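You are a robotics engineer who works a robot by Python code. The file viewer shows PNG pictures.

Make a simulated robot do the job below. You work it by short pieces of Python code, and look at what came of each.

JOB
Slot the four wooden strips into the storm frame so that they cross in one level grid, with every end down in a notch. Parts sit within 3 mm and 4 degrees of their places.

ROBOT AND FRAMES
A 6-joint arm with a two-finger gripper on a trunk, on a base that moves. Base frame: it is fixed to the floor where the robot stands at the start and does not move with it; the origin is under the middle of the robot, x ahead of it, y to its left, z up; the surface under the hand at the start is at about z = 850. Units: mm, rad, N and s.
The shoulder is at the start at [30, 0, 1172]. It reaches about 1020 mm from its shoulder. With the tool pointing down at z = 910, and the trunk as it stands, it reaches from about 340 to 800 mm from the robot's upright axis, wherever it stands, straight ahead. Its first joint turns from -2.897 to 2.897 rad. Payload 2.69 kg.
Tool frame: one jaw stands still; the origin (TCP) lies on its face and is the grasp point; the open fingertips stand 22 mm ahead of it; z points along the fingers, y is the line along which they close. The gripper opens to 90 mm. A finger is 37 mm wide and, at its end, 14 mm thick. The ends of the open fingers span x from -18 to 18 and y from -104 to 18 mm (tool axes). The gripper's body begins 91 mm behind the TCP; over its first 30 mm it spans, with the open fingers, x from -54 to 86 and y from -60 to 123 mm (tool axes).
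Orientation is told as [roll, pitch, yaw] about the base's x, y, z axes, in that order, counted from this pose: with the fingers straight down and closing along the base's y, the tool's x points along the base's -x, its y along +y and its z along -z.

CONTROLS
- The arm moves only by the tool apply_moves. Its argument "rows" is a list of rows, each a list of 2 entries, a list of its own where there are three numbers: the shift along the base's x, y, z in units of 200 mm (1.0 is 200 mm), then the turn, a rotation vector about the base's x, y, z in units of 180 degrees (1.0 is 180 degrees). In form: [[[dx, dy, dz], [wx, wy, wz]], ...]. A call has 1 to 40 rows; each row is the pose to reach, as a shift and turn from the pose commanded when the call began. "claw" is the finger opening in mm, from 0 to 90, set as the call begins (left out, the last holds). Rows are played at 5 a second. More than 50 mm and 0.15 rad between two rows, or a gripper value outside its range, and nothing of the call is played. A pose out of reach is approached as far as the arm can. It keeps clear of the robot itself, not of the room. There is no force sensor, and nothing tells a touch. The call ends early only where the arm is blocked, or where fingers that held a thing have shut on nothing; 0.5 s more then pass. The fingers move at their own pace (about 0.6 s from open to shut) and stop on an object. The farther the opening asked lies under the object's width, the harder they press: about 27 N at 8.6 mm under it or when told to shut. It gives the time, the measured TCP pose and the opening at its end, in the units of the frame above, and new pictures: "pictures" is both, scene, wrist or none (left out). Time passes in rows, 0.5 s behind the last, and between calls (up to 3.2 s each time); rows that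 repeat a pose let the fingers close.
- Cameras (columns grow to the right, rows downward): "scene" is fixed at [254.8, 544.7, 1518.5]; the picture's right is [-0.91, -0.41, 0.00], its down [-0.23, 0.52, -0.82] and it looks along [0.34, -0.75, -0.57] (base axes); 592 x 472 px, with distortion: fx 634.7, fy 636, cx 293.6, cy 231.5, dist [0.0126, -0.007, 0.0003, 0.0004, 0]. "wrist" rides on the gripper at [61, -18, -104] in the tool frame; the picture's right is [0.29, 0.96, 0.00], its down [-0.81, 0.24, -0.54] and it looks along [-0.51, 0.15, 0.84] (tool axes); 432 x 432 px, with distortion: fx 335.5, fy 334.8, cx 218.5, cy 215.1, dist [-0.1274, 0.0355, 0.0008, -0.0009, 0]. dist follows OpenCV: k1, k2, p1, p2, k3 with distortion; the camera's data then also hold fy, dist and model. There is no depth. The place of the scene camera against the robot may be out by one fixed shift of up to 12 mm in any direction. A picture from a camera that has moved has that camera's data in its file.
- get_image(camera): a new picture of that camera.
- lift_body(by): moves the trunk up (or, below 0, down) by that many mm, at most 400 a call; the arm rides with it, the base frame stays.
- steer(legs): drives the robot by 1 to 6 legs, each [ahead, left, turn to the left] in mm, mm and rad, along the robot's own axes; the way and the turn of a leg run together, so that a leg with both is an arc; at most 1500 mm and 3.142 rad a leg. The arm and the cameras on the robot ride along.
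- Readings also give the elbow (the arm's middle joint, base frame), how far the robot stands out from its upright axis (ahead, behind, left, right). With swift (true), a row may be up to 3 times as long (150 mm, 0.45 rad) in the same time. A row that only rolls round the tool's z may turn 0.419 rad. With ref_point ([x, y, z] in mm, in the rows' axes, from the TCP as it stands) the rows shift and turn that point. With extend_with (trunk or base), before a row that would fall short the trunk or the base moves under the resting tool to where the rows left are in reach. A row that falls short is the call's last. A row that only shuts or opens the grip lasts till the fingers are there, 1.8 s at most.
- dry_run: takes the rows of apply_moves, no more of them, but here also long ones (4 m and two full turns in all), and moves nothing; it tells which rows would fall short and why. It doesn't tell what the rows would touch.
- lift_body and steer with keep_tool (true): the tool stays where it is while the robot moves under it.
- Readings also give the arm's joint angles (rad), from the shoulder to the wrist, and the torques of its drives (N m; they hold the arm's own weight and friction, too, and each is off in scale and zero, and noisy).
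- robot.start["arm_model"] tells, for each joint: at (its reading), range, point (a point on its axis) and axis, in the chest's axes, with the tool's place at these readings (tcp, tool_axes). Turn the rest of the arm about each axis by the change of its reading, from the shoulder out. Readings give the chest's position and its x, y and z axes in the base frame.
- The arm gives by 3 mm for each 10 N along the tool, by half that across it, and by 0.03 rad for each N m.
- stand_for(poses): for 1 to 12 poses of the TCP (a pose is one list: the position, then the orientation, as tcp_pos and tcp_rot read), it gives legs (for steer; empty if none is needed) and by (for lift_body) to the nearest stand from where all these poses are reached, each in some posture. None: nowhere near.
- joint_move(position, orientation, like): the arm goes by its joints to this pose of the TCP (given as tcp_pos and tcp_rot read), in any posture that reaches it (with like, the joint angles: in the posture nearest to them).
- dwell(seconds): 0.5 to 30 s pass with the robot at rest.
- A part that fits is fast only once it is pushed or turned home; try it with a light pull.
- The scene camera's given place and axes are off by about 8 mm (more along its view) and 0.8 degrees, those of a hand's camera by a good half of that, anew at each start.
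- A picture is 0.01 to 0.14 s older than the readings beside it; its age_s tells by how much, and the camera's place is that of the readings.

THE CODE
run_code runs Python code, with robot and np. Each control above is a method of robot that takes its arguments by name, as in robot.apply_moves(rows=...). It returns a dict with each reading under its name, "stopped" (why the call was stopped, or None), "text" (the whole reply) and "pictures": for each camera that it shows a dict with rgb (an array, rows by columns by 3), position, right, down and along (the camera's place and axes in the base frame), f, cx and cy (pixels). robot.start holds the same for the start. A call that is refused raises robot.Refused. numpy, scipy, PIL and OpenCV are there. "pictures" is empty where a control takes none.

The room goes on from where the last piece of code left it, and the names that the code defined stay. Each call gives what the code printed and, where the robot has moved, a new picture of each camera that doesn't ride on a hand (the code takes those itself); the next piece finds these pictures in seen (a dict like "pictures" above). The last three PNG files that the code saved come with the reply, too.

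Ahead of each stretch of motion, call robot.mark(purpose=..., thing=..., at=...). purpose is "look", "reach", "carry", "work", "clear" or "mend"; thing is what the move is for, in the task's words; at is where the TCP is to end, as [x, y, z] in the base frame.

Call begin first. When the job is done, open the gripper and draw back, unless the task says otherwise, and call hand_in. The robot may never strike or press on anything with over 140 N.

Request:
begin()

```text
The code runs in /workdir/runs/start0.
time: 0.0
tcp_pos: [558.0, -85.2, 1151.2]
tcp_rot: [0.0, 0.001, 0.0]
opening: 90.0
joint angles: [0.162, 0.37, 0.0, 1.702, 0.0, 1.068, -0.162]
joint torques: [0.04, -20.42, -0.32, -9.05, 0.06, 0.02, -0.03]
elbow: [212.3, -29.7, 1537.2]
trunk travel left (down, up): [-240.0, 300.0]
robot x, y, heading: [0.0, -1.1, 0.005]
stands out: [623.0, 270.0, 270.0, 270.0]
chest position: [3.6, -1.4, 1171.6]
chest axes: [[1.0, 0.0, -0.0028], [0.0, 1.0, 0.0004], [0.0028, -0.0004, 1.0]]
at 0 s; pictures: scene
```

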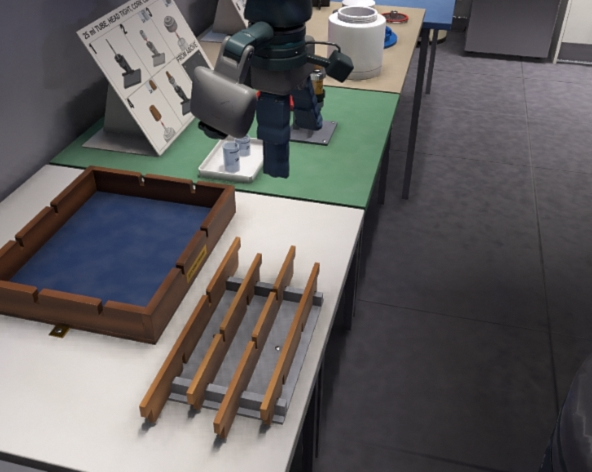

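```python
from PIL import Image
import cv2, json
print({k:(v if k not in('pictures',) else list(v)) for k,v in robot.start.items()})
def save(p,name,scale=2,crop=None):
    im=Image.fromarray(np.array(p['rgb']).astype(np.uint8))
    if crop: im=im.crop(crop)
    im=im.resize((int(im.width*scale),int(im.height*scale)),Image.BICUBIC); im.save(name)
s0=robot.get_image(camera='scene')['pictures']['scene']
w0=robot.get_image(camera='wrist')['pictures']['wrist']
for p in (s0,w0): print({k:v for k,v in p.items() if k!='rgb'})
save(s0,'s0a.png',4,(0,140,260,360))
save(s0,'s0b.png',5,(120,220,340,460))
save(w0,'w0.png',2)
```

```text
{'stopped': None, 'text': 'time: 0.0\ntcp_pos: [558.0, -85.2, 1151.2]\ntcp_rot: [0.0, 0.001, 0.0]\nopening: 90.0\njoint angles: [0.162, 0.37, 0.0, 1.702, 0.0, 1.068, -0.162]\njoint torques: [0.04, -20.42, -0.32, -9.05, 0.06, 0.02, -0.03]\nelbow: [212.3, -29.7, 1537.2]\ntrunk travel left (down, up): [-240.0, 300.0]\nrobot x, y, heading: [0.0, -1.1, 0.005]\nstands out: [623.0, 270.0, 270.0, 270.0]\nchest position: [3.6, -1.4, 1171.6]\nchest axes: [[1.0, 0.0, -0.0028], [0.0, 1.0, 0.0004], [0.0028, -0.0004, 1.0]]', 'time': 0.0, 'tcp_pos': [558.0, -85.2, 1151.2], 'tcp_rot': [0.0, 0.001, 0.0], 'opening': 90.0, 'joint angles': [0.162, 0.37, 0.0, 1.702, 0.0, 1.068, -0.162], 'joint torques': [0.04, -20.42, -0.32, -9.05, 0.06, 0.02, -0.03], 'elbow': [212.3, -29.7, 1537.2], 'trunk travel left (down, up)': [-240.0, 300.0], 'robot x, y, heading': [0.0, -1.1, 0.005], 'stands out': [623.0, 270.0, 270.0, 270.0], 'chest position': [3.6, -1.4, 1171.6], 'chest axes': [[1.0, 0.0, -0.0028], [0.0, 1.0, 0.0004], [0.0028, -0.0004, 1.0]], 'pictures': ['scene', 'wrist'], 'arm_model': {'at': [0.16214, 0.36966, 0.0, 1.70117, 0.00017, 1.06901, -0.16232], 'range': [[-2.86234, 2.86234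], [-1.46608, 2.05949], [0.0, 0.0], [0.03491, 2.56563], [-2.86234, 2.86234], [-2.00713, 2.00713], [-3.00197, 3.00197]], 'point': [[27.2, 0.4, -172.4], [26.7, 0.5, 0.8], [69.7, -6.6, 114.3], [206.6, -29.0, 365.2], [329.1, -49.0, 342.8], [550.0, -85.1, 221.4], [550.3, -85.2, 151.4]], 'axis': [[0.0028, -0.0004, -1.0], [0.1614, 0.9869, 0.0], [0.0, 0.0, 0.0], [0.1614, 0.9869, 0.0], [0.8674, -0.1419, -0.4769], [0.1615, 0.9869, 0.0002], [0.0047, -0.0006, -1.0]], 'slides': [False, False, False, False, False, False, False], 'tcp': [551.1, -85.3, -16.6], 'tool_axes': [[-1.0, 0.0, -0.0047], [0.0, 1.0, -0.0006], [0.0047, -0.0006, -1.0]]}}
{'position': array([ 254.8,  544.7, 1518.5]), 'right': array([-0.9107, -0.413 ,  0.    ]), 'down': array([-0.2336,  0.5151, -0.8247]), 'along': array([ 0.3406, -0.7511, -0.5656]), 'f': 634.7, 'cx': 293.6, 'cy': 231.5, 'fy': 636.0, 'dist': array([ 0.0126, -0.007 ,  0.0003,  0.0004,  0.    ]), 'model': 'radial', 'age_s': 0.108}
{'position': array([ 497.3, -103.9, 1254.9]), 'right': array([-2.874e-01,  9.578e-01,  7.000e-04]), 'down': array([0.8093, 0.2425, 0.535 ]), 'along': array([ 0.5123,  0.1544, -0.8448]), 'f': 335.5, 'cx': 218.5, 'cy': 215.1, 'fy': 334.8, 'dist': array([-0.1274,  0.0355,  0.0008, -0.0009,  0.    ]), 'model': 'radial', 'age_s': 0.045}
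at 0 s; pictures: s0a.png, s0b.png, w0.png
```

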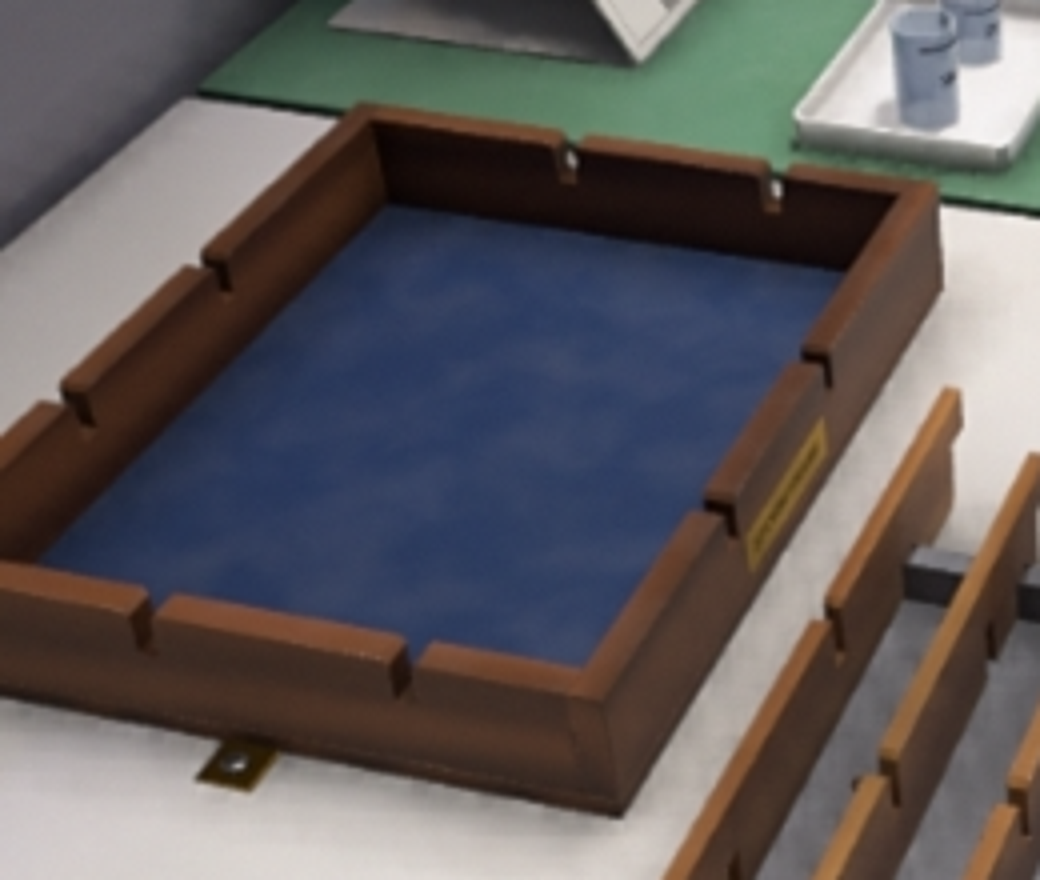

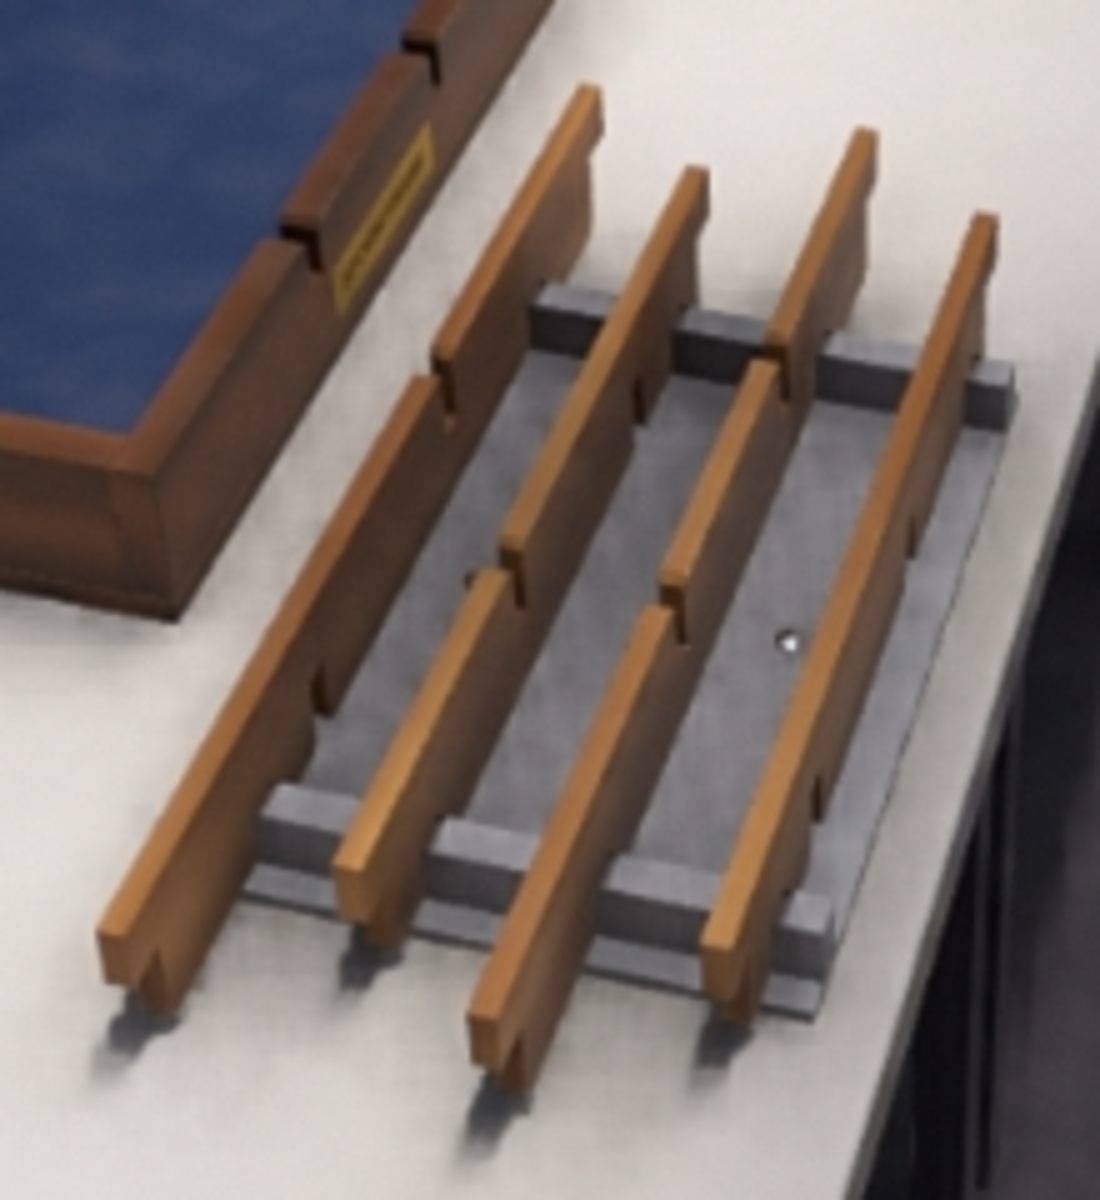

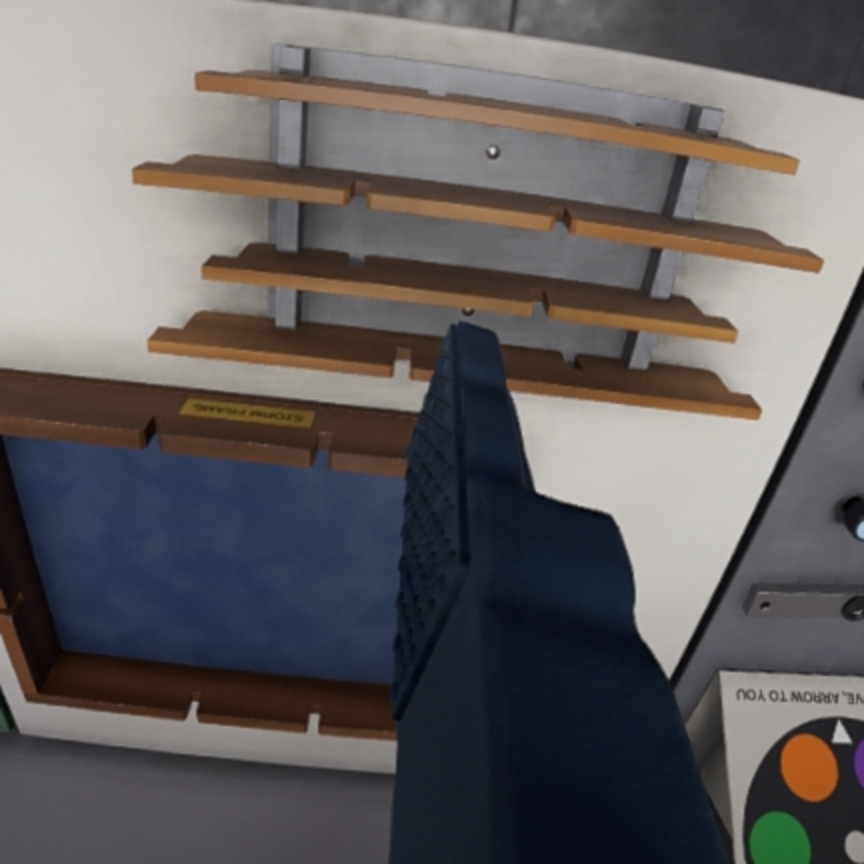

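```python
from PIL import ImageDraw
from scipy.spatial.transform import Rotation as Rot
from scipy.optimize import least_squares
from scipy import ndimage as ndi
def camR(p):
    M=np.array([p['right'],p['down'],p['along']],float)
    u,s,vt=np.linalg.svd(M); return u@vt
def K(p): return np.array([[p['f'],0,p['cx']],[0,p['fy'],p['cy']],[0,0,1.]])
def proj(p,X):
    X=np.atleast_2d(np.array(X,float))
    c=(X-p['position'])@camR(p).T
    x=c[:,0]/c[:,2]; y=c[:,1]/c[:,2]; r2=x*x+y*y
    k1,k2,p1,p2,k3=p['dist']
    d=1+k1*r2+k2*r2*r2+k3*r2**3
    xd=x*d+2*p1*x*y+p2*(r2+2*x*x); yd=y*d+p1*(r2+2*y*y)+2*p2*x*y
    return np.stack([p['f']*xd+p['cx'],p['fy']*yd+p['cy']],1)
def ray(p,uv):
    uv=np.atleast_2d(np.array(uv,float))
    n=cv2.undistortPointsIter(uv.reshape(-1,1,2),K(p),np.array(p['dist']),None,None,(3,50,1e-9)).reshape(-1,2)
    d=np.c_[n,np.ones(len(n))]@camR(p)
    return d/np.linalg.norm(d,axis=1,keepdims=True)
def onz(p,uv,z):
    d=ray(p,uv); t=(z-p['position'][2])/d[:,2]; return p['position']+d*t[:,None]
def tri(obs):
    A=np.zeros((3,3));b=np.zeros(3)
    for p,uv in obs:
        d=ray(p,uv)[0];M=np.eye(3)-np.outer(d,d);A+=M;b+=M@p['position']
    X=np.linalg.solve(A,b)
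    return X,[np.round(proj(p,X)[0]-uv,1) for p,uv in obs]
def zoom(p,name,crop,scale,step=10,lines=None,gamma=1.0):
    a=np.array(p['rgb']).astype(float)
    a=(255*(a/255)**gamma).astype(np.uint8)
    im=Image.fromarray(a).crop(crop); im=im.resize((im.width*scale,im.height*scale),Image.BICUBIC)
    d=ImageDraw.Draw(im)
    f=lambda u,v:((u-crop[0]+.5)*scale,(v-crop[1]+.5)*scale)
    if step:
        for u in range(-(-crop[0]//step)*step,crop[2],step):
            d.text((f(u,0)[0]-8,0),str(u),fill=(255,0,0))
            for v in range(-(-crop[1]//step)*step,crop[3],step):
                x,y=f(u,v); d.ellipse((x-1,y-1,x+1,y+1),fill=(0,255,0))
        for v in range(-(-crop[1]//step)*step,crop[3],step): d.text((0,f(0,v)[1]-5),str(v),fill=(255,0,0))
    if lines is not None:
        for a_,b_ in lines:
            P=np.linspace(a_,b_,12)
            c=(P-p['position'])@camR(p).T
            ok=(c[:,2]>10)&(np.hypot(c[:,0],c[:,1])<1.2*c[:,2])
            if ok.sum()<2: continue
            d.line([f(*q) for q in proj(p,P[ok])],fill=(0,255,255),width=1)
    im.save(name)
np.set_printoptions(suppress=True,precision=2,linewidth=150)
zoom(w0,'a.png',(55,10,235,190),6)
zoom(w0,'b.png',(235,35,425,225),6)
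zoom(w0,'c.png',(0,175,215,390),5,gamma=0.7)
```

```text
at 0 s; pictures: a.png, b.png, c.png
```

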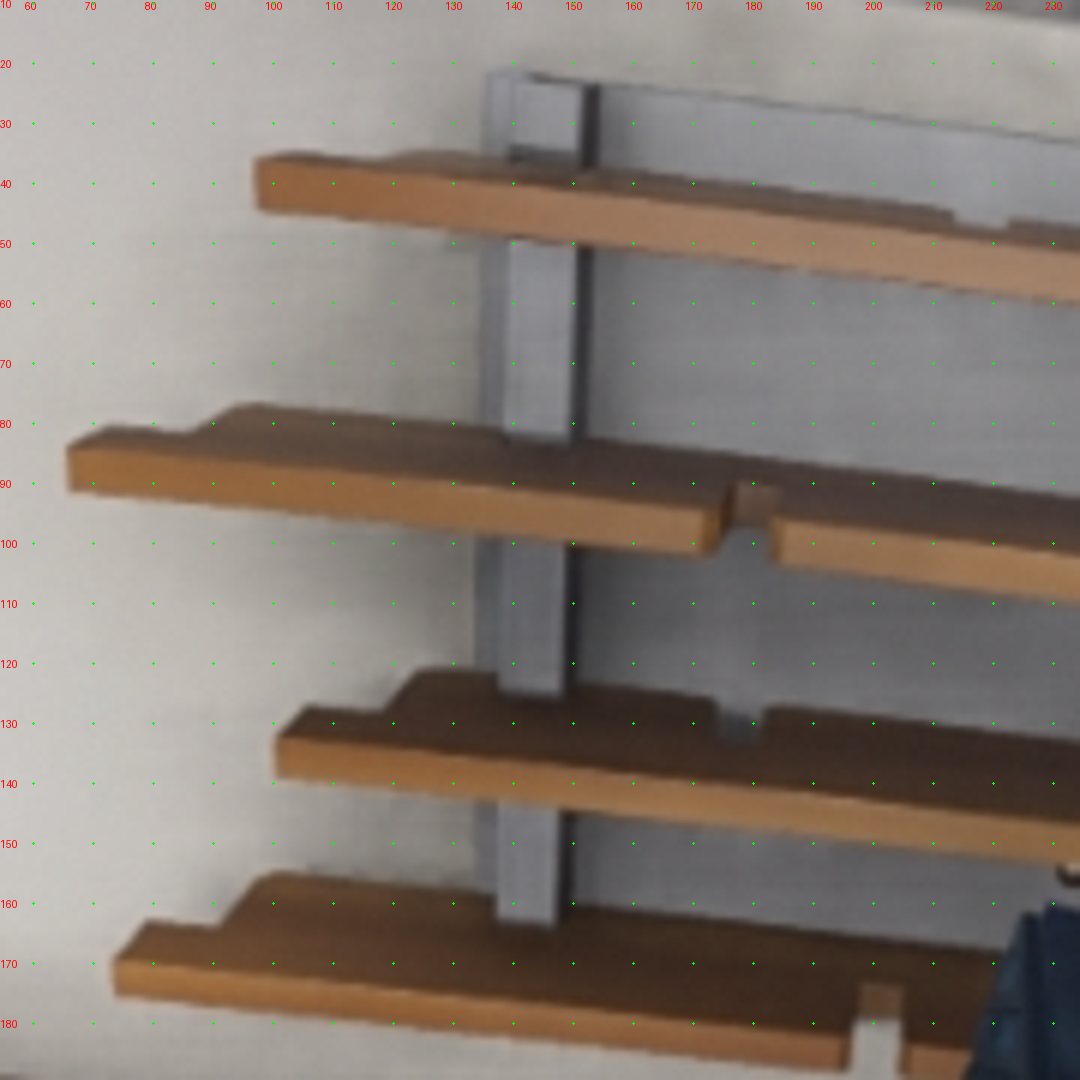

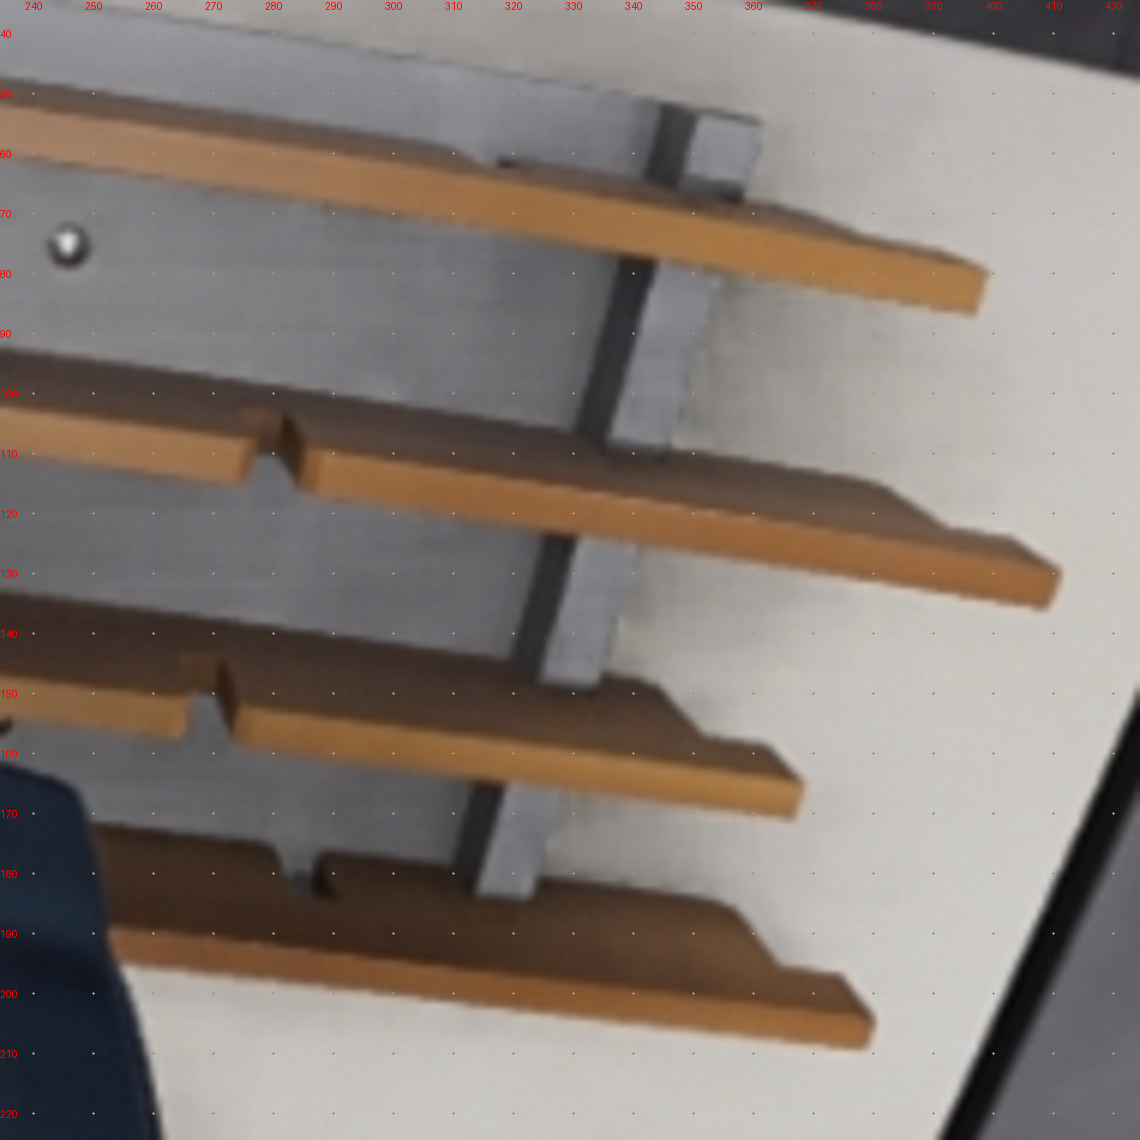

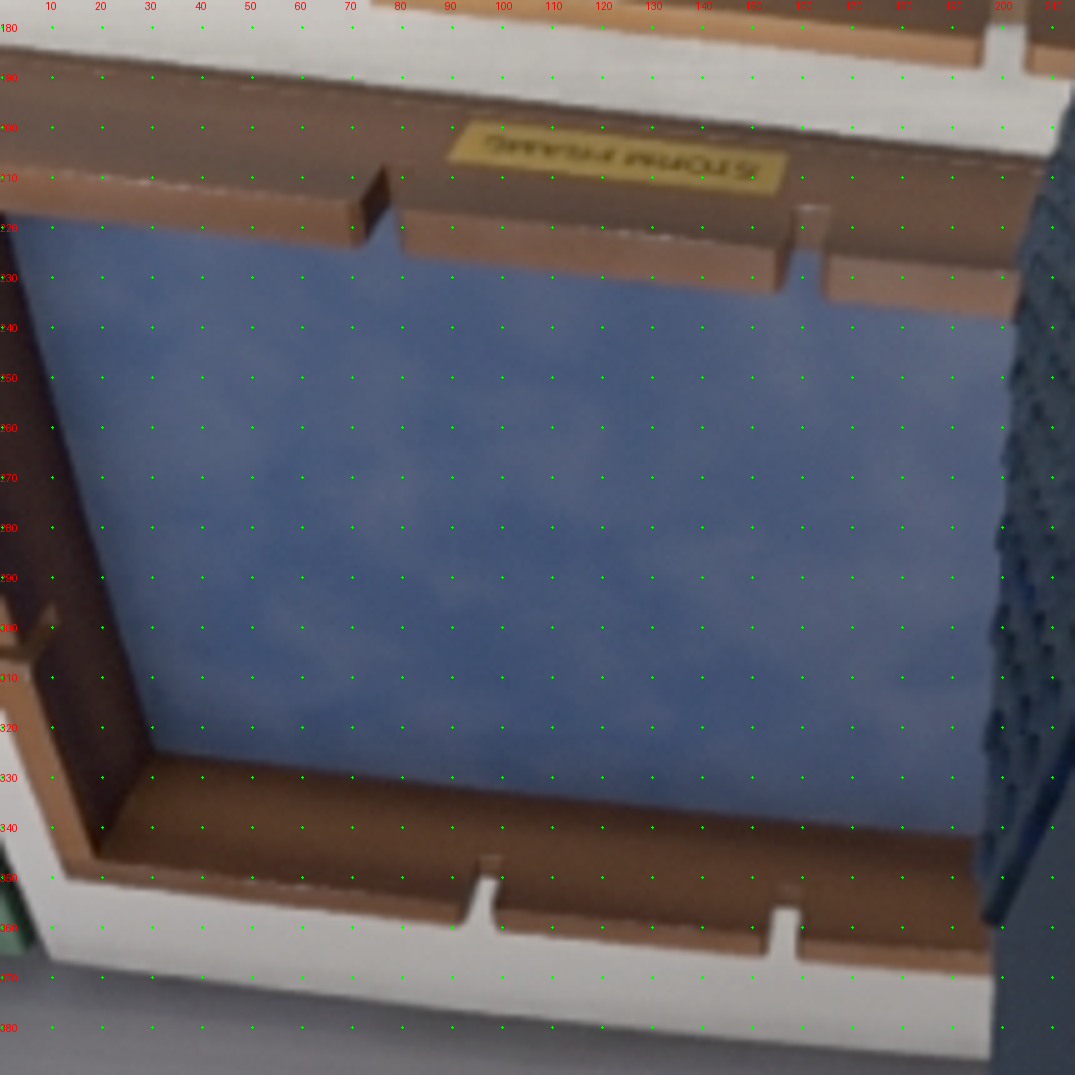

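```python
sb=lambda x,y:np.array([120+x/5-.5,220+y/5-.5])
sa=lambda x,y:np.array([x/4-.5,140+y/4-.5])
pts={'A-':(sb(591,88),(73.7,172)),'A+':(sb(110,935),(379.5,206.5)),'B-':(sb(697,168),(100.7,135.6)),'B+':(sb(348,867),(367.5,167.8)),
'C-':(sb(867,130),(66,87.5)),'C+':(sb(484,1018),(410,132.7)),'D-':(sb(986,215),(97.3,40.2)),'D+':(sb(717,947),(398,83.3)),
'screw':(sb(789,641),(245.8,75.3)),'Ffar-':(sa(360,102),(12.5,350)),'n1':(sa(812,358),(75.5,220)),'n2':(sa(714,507),(160,229)),'f1':(sa(206,264),(95.5,357.5)),'f2':(sa(63,397),(156,364))}
for k,(a,b) in pts.items(): print(k,*tri([(s0,a),(w0,np.array(b))]))
for z in (895,900):
  print(z)
  for k,(a,b) in pts.items(): print(k,onz(s0,a,z),onz(w0,b,z))
print('frame')
for k,uv in dict(c1=(360,102),c2=(936,186),c3=(602,700),e1=(572,139),e2=(778,168),g1=(155,602),g2=(412,652),n1=(812,358),n2=(714,507),f1=(206,264),f2=(63,397)).items(): print(k,onz(s0,sa(*uv),905))
print(onz(s0,sa(622,815),850))
```

```text
A- [ 704.69 -220.46  900.83] [array([0.7, 0.4]), array([-0.1,  1.1])]
A+ [638.45 149.11 905.12] [array([-0.5, -0.3]), array([ 0.1, -0.6])]
B- [ 650.48 -193.67  901.81] [array([0.8, 0.3]), array([-0. ,  1.3])]
B+ [596.62 107.16 905.19] [array([-0.3, -0.1]), array([ 0. , -0.3])]
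C- [ 607.88 -235.76  902.32] [array([1.2, 0.3]), array([0.2, 2. ])]
C+ [542.82 133.2  905.07] [array([-0.5, -0.2]), array([ 0.1, -0.6])]
D- [ 553.74 -209.19  902.68] [array([1.3, 0.1]), array([0.4, 2.3])]
D+ [501.12  91.53 905.14] [array([0.1, 0. ]), array([-0. ,  0.1])]
screw [551.46 -54.8  854.5 ] [array([0.8, 0.2]), array([-0. ,  1.1])]
Ffar- [1094.55 -313.94  905.17] [array([0.2, 0.4]), array([-0.3,  0.5])]
n1 [ 769.75 -212.51  904.51] [array([0.2, 0.2]), array([-0.1,  0.4])]
n2 [ 750.21 -105.24  905.85] [array([-0., -0.]), array([ 0. , -0.1])]
f1 [1058.57 -163.03  905.92] [array([-0., -0.]), array([ 0., -0.])]
f2 [1039.63  -56.4   906.86] [array([-0.2, -0.4]), array([ 0.1, -0.4])]
895
A- [[ 710.58 -228.26  895.  ]] [[ 706.54 -222.36  895.  ]]
A+ [[643.95 142.69 895.  ]] [[643.31 156.78 895.  ]]
B- [[ 656.53 -202.12  895.  ]] [[ 651.86 -195.59  895.  ]]
B+ [[601.88  99.92 895.  ]] [[599.9  113.47 895.  ]]
C- [[ 614.18 -244.93  895.  ]] [[ 608.15 -238.93  895.  ]]
C+ [[546.86 126.41 895.  ]] [[544.77 140.3  895.  ]]
D- [[ 559.53 -217.98  895.  ]] [[ 552.92 -212.2   895.  ]]
D+ [[505.31  84.06 895.  ]] [[501.12  97.15 895.  ]]
screw [[534.55 -18.06 895.  ]] [[544.9  -60.12 895.  ]]
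Ffar- [[1110.04 -329.52  895.  ]] [[1110.06 -319.37  895.  ]]
n1 [[ 778.39 -224.59  895.  ]] [[ 776.51 -215.39  895.  ]]
n2 [[ 758.89 -116.7   895.  ]] [[ 758.16 -105.27  895.  ]]
f1 [[1072.83 -175.59  895.  ]] [[1076.24 -164.89  895.  ]]
f2 [[1053.75  -67.4   895.  ]] [[1059.4   -54.79  895.  ]]
900
A- [[ 706.93 -222.06  900.  ]] [[ 703.63 -220.72  900.  ]]
A+ [[640.83 145.92 900.  ]] [[641.29 153.16 900.  ]]
B- [[ 653.3  -196.13  900.  ]] [[ 649.71 -194.31  900.  ]]
B+ [[599.1  103.49 900.  ]] [[598.48 110.45 900.  ]]
C- [[ 611.3 -238.6  900. ]] [[ 606.61 -237.06  900.  ]]
C+ [[544.51 129.77 900.  ]] [[544.12 136.91 900.  ]]
D- [[ 557.09 -211.86  900.  ]] [[ 552.15 -210.7   900.  ]]
D+ [[503.3   87.76 900.  ]] [[501.06  94.36 900.  ]]
screw [[532.31 -13.55 900.  ]] [[544.23 -60.73 900.  ]]
Ffar- [[1103.19 -322.51  900.  ]] [[1101.55 -316.37  900.  ]]
n1 [[ 774.19 -218.42  900.  ]] [[ 772.63 -213.84  900.  ]]
n2 [[ 754.84 -111.4   900.  ]] [[ 754.54 -105.25  900.  ]]
f1 [[1066.27 -169.82  900.  ]] [[1068.2  -164.05  900.  ]]
f2 [[1047.34  -62.49  900.  ]] [[1051.6   -55.47  900.  ]]
frame
c1 [[1096.33 -315.5   905.  ]]
c2 [[ 791.96 -362.15  905.  ]]
c3 [[725.16   6.48 905.  ]]
e1 [[ 976.88 -328.21  905.  ]]
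e2 [[ 869.65 -345.69  905.  ]]
g1 [[910.14  30.11 905.  ]]
g2 [[803.91  13.42 905.  ]]
n1 [[ 769.99 -212.25  905.  ]]
n2 [[ 750.8  -106.09  905.  ]]
f1 [[1059.71 -164.04  905.  ]]
f2 [[1040.93  -57.58  905.  ]]
[[723.77   7.77 850.  ]]
at 0 s; pictures: none, as the robot has not moved
```

```python
th=np.radians(10.0)
U=np.array([np.cos(th),np.sin(th),0]);V=np.array([-np.sin(th),np.cos(th),0]);Z=np.array([0,0,1.])
uvz=lambda X:np.atleast_2d(X)@np.array([U,V,Z]).T
for n,e0,e1,tops,bots in [('A',(73.7,172),(379.5,206.5),[(200,186)],[(284,176)]),('B',(100.7,135.6),(367.5,167.8),[(269.5,154.5)],[(177.5,126.5)]),('C',(66,87.5),(410,132.7),[(178,98.5),(280.5,112)],[]),('D',(97.3,40.2),(398,83.3),[],[(218,45),(315,60)])]:
    a,b=uvz(onz(w0,[e0,e1],904)); c=(a+b)/2
    print(n,a,b,'len',np.linalg.norm(a-b),'top',[uvz(onz(w0,t,904))[0]-c for t in tops],'bot',[uvz(onz(w0,t,860))[0]-c for t in bots])
print('table edge',uvz(onz(s0,[(365,210),(290,470),(397,94)],850)),uvz(onz(w0,[(210,10),(400,42)],850)))
print('floor/legs',uvz(onz(s0,[(351,329),(406,198),(548,450)],0)))
for k,uv in dict(c1=(360,102),c2=(936,186),c3=(602,700),e1=(572,139),e2=(778,168),g1=(155,602),g2=(412,652),n1=(812,358),n2=(714,507),f1=(206,264),f2=(63,397)).items(): print(k,uvz(onz(s0,sa(*uv),905)))
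P=lambda u,v,z:(u*U+v*V+z*Z)
poses=[list(P(558,-150,900))+[0,0,th-np.pi/2],list(P(509,-150,900))+[0,0,th-np.pi/2],list(P(903,-307,900))+[0,0,th-np.pi/2],list(P(903,-307,990))+[0,0,th-np.pi/2]]
print(robot.stand_for(poses=[[float(x) for x in p] for p in poses]))
zoom(s0,'a.png',(280,100,592,472),3,step=0,gamma=0.5)
```

```text
A [ 652.55 -337.85  904.  ] [656.04  36.9  904.  ] len 374.76541041225636 top [array([  0.33, -38.33,   0.  ])] bot [array([ -4.38,  69.19, -44.  ])]
B [ 604.58 -302.88  904.  ] [607.02   2.67 904.  ] len 305.5599980129185 top [array([ 0.07, 34.91,  0.  ])] bot [array([ -5.76, -72.89, -44.  ])]
C [ 555.28 -337.1   904.  ] [558.63  37.76 904.  ] len 374.8786271399917 top [array([ -1.12, -70.78,   0.  ]), array([ 0.12, 36.95,  0.  ])] bot []
D [ 506.77 -302.08  904.  ] [509.41   3.73 904.  ] len 305.81821396403603 top [] bot [array([ -4.74, -35.95, -44.  ]), array([ -3.52,  72.65, -44.  ])]
table edge [[  470.86  -558.7    850.  ]
 [  466.27    39.23   850.  ]
 [  479.66 -1160.15   850.  ]] [[ 469.75 -197.6   850.  ]
 [ 470.49   19.27  850.  ]]
floor/legs [[  556.03 -1125.97     0.  ]
 [  464.68 -2042.67     0.  ]
 [  -66.25  -780.42     0.  ]]
c1 [[1024.89 -501.08  905.  ]]
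c2 [[ 717.04 -494.17  905.  ]]
c3 [[ 715.27 -119.54  905.  ]]
e1 [[ 905.04 -492.85  905.  ]]
e2 [[ 796.41 -491.45  905.  ]]
g1 [[ 901.54 -128.39  905.  ]]
g2 [[ 794.02 -126.38  905.  ]]
n1 [[ 721.43 -342.73  905.  ]]
n2 [[ 720.97 -234.86  905.  ]]
f1 [[1015.12 -345.56  905.  ]]
f2 [[1015.12 -237.46  905.  ]]
{'stopped': None, 'text': 'legs: [[300.0, -300.0, 0.0]]\nby: 0.0', 'legs': [[300.0, -300.0, 0.0]], 'by': 0.0, 'pictures': {}}
at 0 s; pictures: scene, a.png
```

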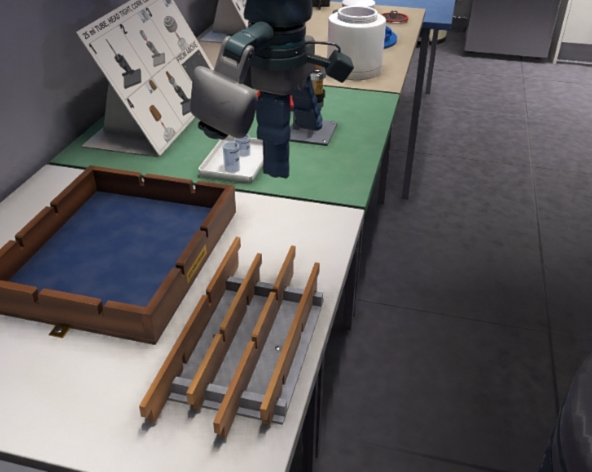

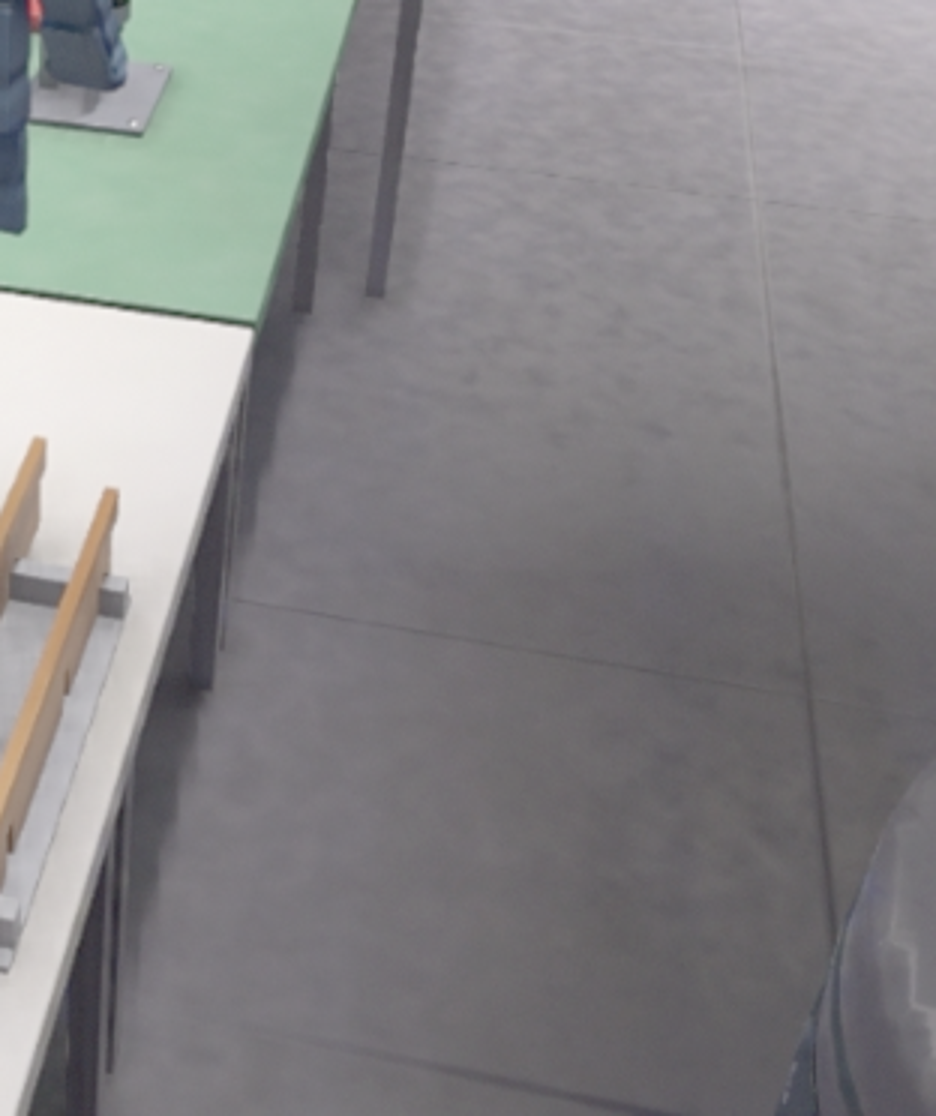

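```python
t0=np.array(robot.start['tcp_pos'])
for tgt,yaw in [((760,-47,900),-.5),((760,-47,990),-.5),((785,-47,990),-.5),((800,-47,900),-.5),((355,110,900),-.5),((355,110,990),-.5),((330,110,990),-.5),((400,110,900),.5)]:
    r=robot.dry_run(rows=[[list((np.array(tgt)-t0)/200),[0,0,yaw]]]); print(tgt,r['text'])
```

```text
(760, -47, 900) every row is in reach
(760, -47, 990) every row is in reach
(785, -47, 990) every row is in reach
(800, -47, 900) every row is in reach
(355, 110, 900) every row is in reach
(355, 110, 990) every row is in reach
(330, 110, 990) every row is in reach
(400, 110, 900) every row is in reach
at 0 s; pictures: scene
```

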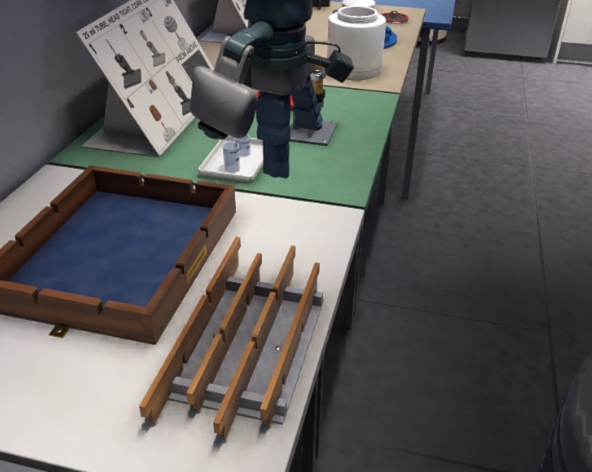

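```python
shots=[]
def keep(r,tag,pics=None):
    pics=pics or r['pictures']
    d=dict(tag=tag,pos=np.array(r['tcp_pos']),rot=np.array(r['tcp_rot']),op=r['opening'],q=r['joint angles'],tq=r['joint torques'],**pics); shots.append(d)
    print(len(shots)-1,tag,'uvz',uvz(d['pos'])[0],'rot',r['tcp_rot'],'op',r['opening'],'stop',r['stopped'],'tq',r['joint torques']); return d
keep(robot.start,'start',dict(scene=s0,wrist=w0))
d=P(150,-240,0); turn=0.17
al=Rot.from_euler('z',-turn/2-0.005).apply(d)
tend=d+Rot.from_euler('z',turn).apply(t0)
robot.mark(purpose='reach',thing='wooden strips and storm frame',at=[float(x) for x in tend])
r=robot.steer(legs=[[float(al[0]),float(al[1]),turn]]); print(r['text'])
w1=robot.get_image(camera='wrist')['pictures']['wrist']
s1=r['pictures']['scene']
keep(r,'stand',dict(scene=s1,wrist=w1))
print({k:v for k,v in s1.items() if k!='rgb'});print({k:v for k,v in w1.items() if k!='rgb'})
save(w1,'w.png',2.5)
```

```text
0 start uvz [ 534.73 -180.8  1151.2 ] rot [0.0, 0.001, 0.0] op 90.0 stop None tq [0.04, -20.42, -0.32, -9.05, 0.06, 0.02, -0.03]
time: 2.3
tcp_pos: [753.7, -200.0, 1151.4]
tcp_rot: [0.002, 0.003, 0.173]
opening: 90.0
joint angles: [0.162, 0.372, 0.0, 1.7, 0.0, 1.07, -0.162]
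joint torques: [0.07, -21.16, -0.34, -8.95, 0.07, 0.02, -0.01]
elbow: [404.3, -202.2, 1535.7]
trunk travel left (down, up): [-240.0, 300.0]
robot x, y, heading: [189.8, -206.1, 0.169]
stands out: [624.0, 270.0, 270.0, 270.0]
chest position: [193.0, -210.4, 1170.8]
chest axes: [[0.9851, 0.1721, -0.0031], [-0.1721, 0.9851, 0.0005], [0.0031, 0.0, 1.0]]
1 stand uvz [ 707.52 -327.84 1151.4 ] rot [0.002, 0.003, 0.173] op 90.0 stop None tq [0.07, -21.16, -0.34, -8.95, 0.07, 0.02, -0.01]
{'position': array([ 254.8,  544.7, 1518.5]), 'right': array([-0.91, -0.41,  0.  ]), 'down': array([-0.23,  0.52, -0.82]), 'along': array([ 0.34, -0.75, -0.57]), 'f': 634.7, 'cx': 293.6, 'cy': 231.5, 'fy': 636.0, 'dist': array([ 0.01, -0.01,  0.  ,  0.  ,  0.  ]), 'model': 'radial', 'age_s': 0.103}
{'position': array([ 698.2, -226.5, 1253.8]), 'right': array([-0.45,  0.89,  0.  ]), 'down': array([0.76, 0.38, 0.53]), 'along': array([ 0.48,  0.24, -0.85]), 'f': 335.5, 'cx': 218.5, 'cy': 215.1, 'fy': 334.8, 'dist': array([-0.13,  0.04,  0.  , -0.  ,  0.  ]), 'model': 'radial', 'age_s': 0.04}
at 2 s; pictures: scene, w.png
```

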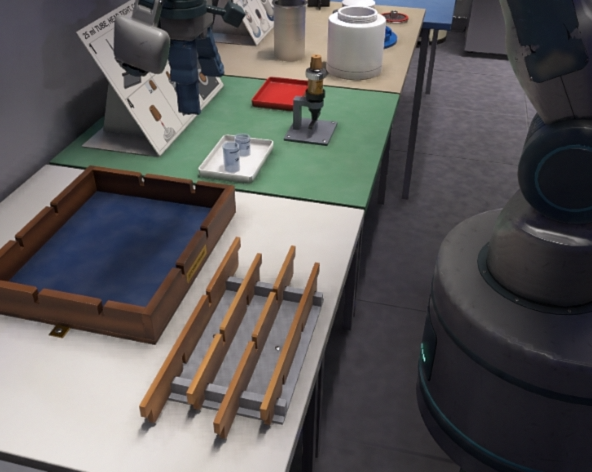

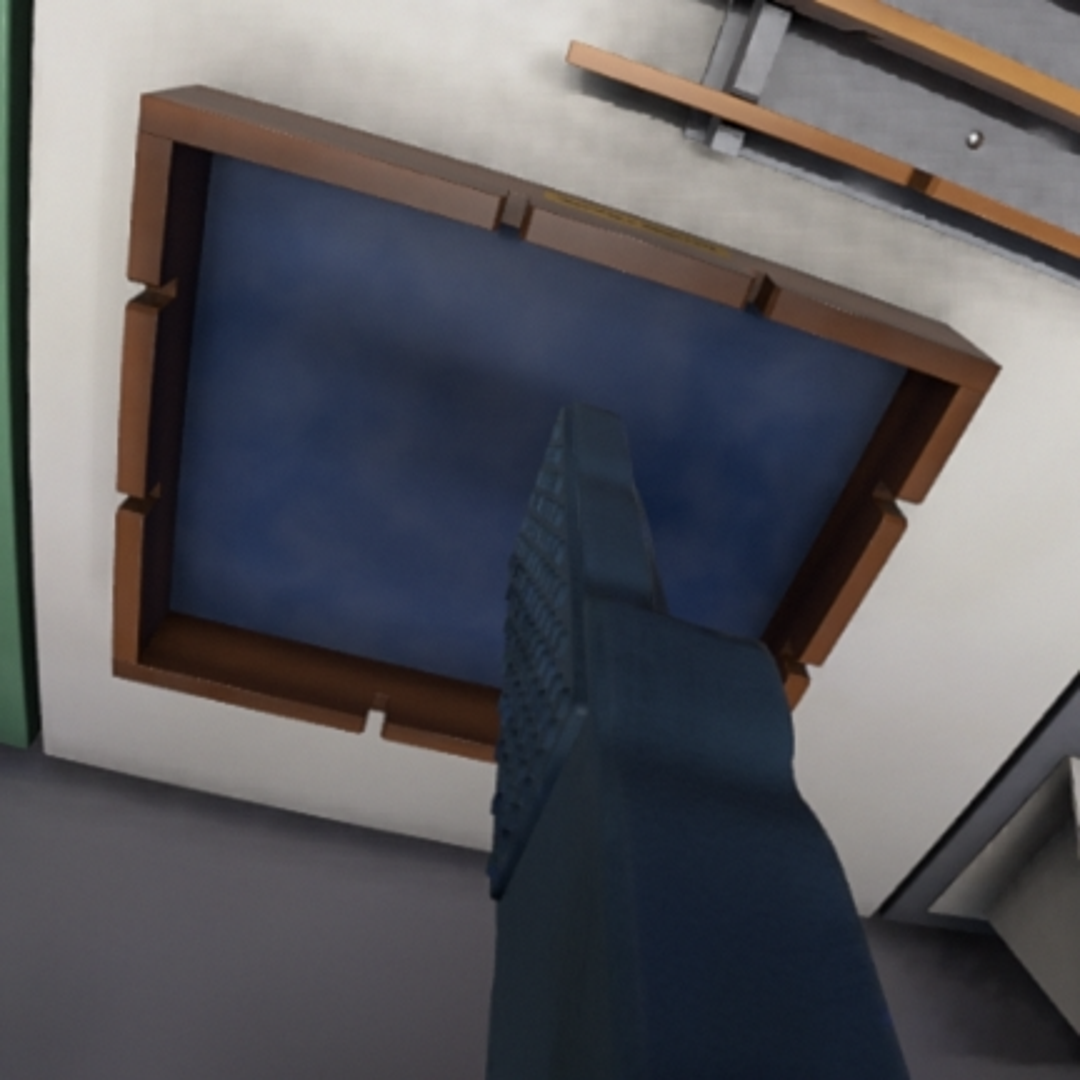

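```python
R0=np.diag([-1.,1,-1])
def toolR(rot): return Rot.from_euler('xyz',rot).as_matrix()@R0
Wm=np.array([U,V,Z]).T   # uvz -> base
PR={};SG={};MU={}
def addp(n,v,s):
    v=np.atleast_1d(np.array(v,float)); PR[n]=v.copy(); MU[n]=v.copy(); SG[n]=np.ones(len(v))*s
addp('F',[869,-308,905,0,0,0.003],np.array([20,20,20,.002,.002,.1]))
addp('Fd',[152.5,187.5,14,55,10.5,17,3],np.array([10,10,5,5,3,5,3])) # ha hb tw H wn dn floor
addp('Fn',[-73,35,-36,72],5)
addp('Sd',[187.5,152.5,8.5,45,17,16,10.5],np.array([10,10,3,8,5,5,3])) # LL LS t H ht lt ws
for n,u in zip('ABCD',(654.5,606,557,508)): addp('r'+n,[u,-150,904,0,0,-0.009],np.array([20,20,20,.003,.03,.1]))
addp('wc',np.zeros(6),np.array([4,4,5,.008,.008,.008]))
addp('sc',np.zeros(6),np.array([10,10,14,.014,.014,.014]))
def pose(p): return Wm@Rot.from_rotvec(p[3:]).as_matrix(), Wm@p[:3]
def slots(n,PR):
    a1,a2,b1,b2=PR['Fn']
    return {'A':[(b1,1),(b2,-1)],'B':[(a1,-1),(a2,1)],'C':[(-b2,1),(-b1,1)],'D':[(-a2,-1),(-a1,-1)]}[n]
CH=2.5
def strip_geo(n,PR):
    LL,LS,t,H,ht,lt,ws=PR['Sd']; L=LL if n in 'AC' else LS; h=t/2; w=ws/2
    sl=slots(n,PR); E=[];B=[]
    up=[s for s,d in sl if d>0]; dn=[s for s,d in sl if d<0]
    def segs(a,b,cs,w): 
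        x=[a]+[y for c in cs for y in (c-w,c+w)]+[b]; return list(zip(x[::2],x[1::2]))
    for x in(-h,h):
        for a,b in segs(-L,L,up,w+CH): E.append(((x,a,0),(x,b,0)))
        for a,b in segs(-L+lt+4,L-lt-4,dn,w+CH): E.append(((x,a,-H),(x,b,-H)))
        for sg in(-1,1):
            E.append(((x,sg*L,0),(x,sg*L,-ht))); E.append(((x,sg*L,-ht),(x,sg*(L-lt),-ht))); E.append(((x,sg*(L-lt),-ht),(x,sg*(L-lt),-H+4)))
            for s in up: E.append(((x,s+sg*w,-CH),(x,s+sg*w,-H/2)))
            for s in dn: E.append(((x,s+sg*w,-H+CH),(x,s+sg*w,-H/2)))
        for s in up+dn: E.append(((x,s-w,-H/2),(x,s+w,-H/2)))
    for sg in(-1,1): E.append(((-h,sg*L,0),(h,sg*L,0))); E.append(((-h,sg*L,-ht),(h,sg*L,-ht)))
    for a,b in segs(-L,L,up,w): B.append(((-h,a,-ht),(h,b,0)))
    for a,b in segs(-L+lt,L-lt,up,w): B.append(((-h,a,-H/2),(h,b,0)))
    for a,b in segs(-L+lt,L-lt,dn,w): B.append(((-h,a,-H),(h,b,-H/2)))
    return np.array(E),np.array(B)
def frame_geo(PR):
    ha,hb,tw,H,wn,dn,fl=PR['Fd']; a1,a2,b1,b2=PR['Fn']; w=wn/2; E=[];B=[]
    def segs(a,b,cs,w): 
        x=[a]+[y for c in cs for y in (c-w,c+w)]+[b]; return list(zip(x[::2],x[1::2]))
    for sw,(hp,hl,cs) in enumerate([(ha,hb,(b1,b2)),(hb,ha,(a1,a2))]):
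        f=(lambda p,l,z:(p,l,z)) if sw==0 else (lambda p,l,z:(l,p,z))
        for sg in(-1,1):
            for p,l in((sg*hp,hl),(sg*(hp-tw),hl-tw)):
                for a,b in segs(-l,l,cs,w+CH): E.append((f(p,a,0),f(p,b,0)))
                for c in cs:
                    for s2 in(-1,1): E.append((f(p,c+s2*w,-CH),f(p,c+s2*w,-dn)))
                    E.append((f(p,c-w,-dn),f(p,c+w,-dn)))
            for c in cs:
                for s2 in(-1,1): E.append((f(sg*hp,c+s2*w,-dn),f(sg*(hp-tw),c+s2*w,-dn)))
            E.append((f(sg*hp,-hl,-H),f(sg*hp,hl,-H)))
            E.append((f(sg*(hp-tw),-hl+tw,-H+fl),f(sg*(hp-tw),hl-tw,-H+fl)))
            lo,hi=sorted((sg*hp,sg*(hp-tw)))
            for a,b in segs(-hl,hl,cs,w): B.append((f(lo,a,-H),f(hi,b,0)))
            B.append((f(lo,-hl,-H),f(hi,hl,-dn)))
    for x in(-1,1):
        for y in(-1,1): E.append(((x*ha,y*hb,0),(x*ha,y*hb,-H)))
    return np.array(E),np.array(B)
RACK=np.array([((-92,s*113-8,-54),(92,s*113+8,-28)) for s in(-1,1)],float)
def toolpose(i,PR):
    sh=shots[i]; R=toolR(sh['rot']); t=sh['pos']; e=PR.get('e%d'%i)
    if e is not None: R=Rot.from_rotvec(e[3:]).as_matrix()@R; t=t+e[:3]
    return R,t
CAMt=np.array([61,-18,-104.]); 
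def cam(i,c,PR):
    p=dict(shots[i][c]); M=camR(p); pos=p['position']
    if c=='wrist':
        e=PR.get('e%d'%i)
        if e is not None:
            Re=Rot.from_rotvec(e[3:]).as_matrix(); pos=Re@(pos-shots[i]['pos'])+shots[i]['pos']+e[:3]; M=M@Re.T
    d=PR['wc' if c=='wrist' else 'sc']
    pos=pos+M.T@d[:3]; M=Rot.from_rotvec(d[3:]).as_matrix().T@M
    p['position']=pos;p['right'],p['down'],p['along']=M; return p
def objpose(i,n,PR):
    if n=='F': return pose(PR['F'])
    k=shots[i]['st'][n]; p=PR[k]
    if k[0]=='r': return pose(p)
    if k[0]=='p':
        R,t=pose(PR['F']); return R@Rot.from_euler('z',PYAW[n]).as_matrix()@Rot.from_rotvec(p[3:]).as_matrix(), t+R@(p[:3]+place_local(n,PR))
    R,t=toolpose(i,PR)   # in hand
    return R@R0@Rot.from_euler('z',-GYAW[n]).as_matrix()@Rot.from_rotvec(p[3:]).as_matrix(), t+R@p[:3]
PYAW=dict(A=0,B=-np.pi/2,C=np.pi,D=np.pi/2); GYAW=dict(A=-np.pi/2,B=np.pi/2,C=-np.pi/2,D=-np.pi/2)
def place_local(n,PR):
    a1,a2,b1,b2=PR['Fn']; return np.array({'A':(a2,0,0),'C':(a1,0,0),'B':(0,b2,0),'D':(0,b1,0)}[n],float)
def geo(n,PR): return frame_geo(PR) if n=='F' else strip_geo(n,PR)
def blocked(C,X,R,t,B,eps=0.15):
    o=(C-t)@R; d=(X-t)@R-o; d=np.where(abs(d)<1e-9,1e-9,d)
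    t1=(B[None,:,0]+eps-o)/d[:,None]; t2=(B[None,:,1]-eps-o)/d[:,None]
    tn=np.minimum(t1,t2).max(2); tf=np.maximum(t1,t2).min(2)
    return ((tn<tf)&(tn<1)&(tf>0)).any(1)
def gripB(op,c):
    B=[((-19,-1,-15),(19,17,23)),((-20,-1,-40),(20,22,-10)),((-24,-1,-95),(24,38,-25)),((-19,-op-17,-15),(19,-op+1,23)),((-20,-op-22,-40),(20,-op+1,-10)),((-24,-op-38,-95),(24,-op+1,-25))]
    if c=='scene': B+=[((-60,-70,-330),(90,130,-85))]
    return np.array(B,float)
def samples(i,c,step=3.0):
    p=cam(i,c,PR); C=p['position']; Hh,Ww=np.array(p['rgb']).shape[:2]
    names=['F']+list(shots[i]['st']); G={n:geo(n,PR) for n in names}; T={n:objpose(i,n,PR) for n in names}
    occ=[(T[n][0],T[n][1],G[n][1]) for n in names]+[(*pose(np.array([581.3,-150,904,0,0,-0.009])),RACK),(*toolpose(i,PR),gripB(shots[i]['op'],c))]
    out=[]
    for n in names:
        R,t=T[n]; E=G[n][0]@R.T+t; idx=[];fr=[]
        for k,(a,b) in enumerate(E):
            da,db=a-C,b-C; ang=np.arccos(np.clip(da@db/np.linalg.norm(da)/np.linalg.norm(db),-1,1)); Lp=ang*p['f']
            if Lp<3.5: continue
            m=max(1,int((Lp-3)/step)); mg=1.5/Lp
            f=mg+(np.arange(m)+.5)/m*(1-2*mg); idx+=[k]*m; fr+=list(f)
        idx=np.array(idx);fr=np.array(fr); X=E[idx,0]*(1-fr[:,None])+E[idx,1]*fr[:,None]
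        cc=(X-C)@camR(p).T; ok=(cc[:,2]>20)&(np.hypot(cc[:,0],cc[:,1])<1.1*cc[:,2])
        uv=proj(p,X); ok&=(uv[:,0]>4)&(uv[:,1]>4)&(uv[:,0]<Ww-5)&(uv[:,1]<Hh-5)
        for o in occ: ok&=~blocked(C,X,*o)
        dr=E[idx,1]-E[idx,0]; dr/=np.linalg.norm(dr,axis=1,keepdims=True)
        tg=proj(p,X+dr*.5)-uv; tg/=np.linalg.norm(tg,axis=1,keepdims=True)+1e-12
        if ok.any(): out.append(dict(i=i,c=c,n=n,idx=idx[ok],fr=fr[ok],uv=uv[ok],nr=np.c_[-tg[ok,1],tg[ok,0]]))
    return out
def overlay(i,c,name,crop=None,scale=3,gamma=0.8,dots=True):
    a=np.array(shots[i][c]['rgb']).astype(float); a=(255*(a/255)**gamma).astype(np.uint8)
    crop=crop or (0,0,a.shape[1],a.shape[0])
    im=Image.fromarray(a).crop(crop); im=im.resize((int(im.width*scale),int(im.height*scale)),Image.BICUBIC); d=ImageDraw.Draw(im)
    if dots:
      for s in samples(i,c,2.5):
        for u,v in s['uv']:
            x,y=(u-crop[0]+.5)*scale-.5,(v-crop[1]+.5)*scale-.5; d.rectangle((round(x-.5),round(y-.5),round(x-.5)+1,round(y-.5)+1),fill=(0,255,255) if s['n']=='F' else (0,255,0))
    im.save(name)
ST={n:'r'+n for n in 'ABCD'}
for i in(0,1): shots[i]['st']=dict(ST)
addp('e0',np.zeros(6),np.array([3,3,1,.002,.002,.005])); addp('e1',np.zeros(6),np.array([.5,.5,.5,.0015,.0015,.0015]))
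overlay(0,'wrist','a.png');overlay(1,'wrist','b.png');overlay(1,'scene','c.png',(0,150,340,460),4)
```

```text
at 2 s; pictures: a.png, b.png, c.png
```

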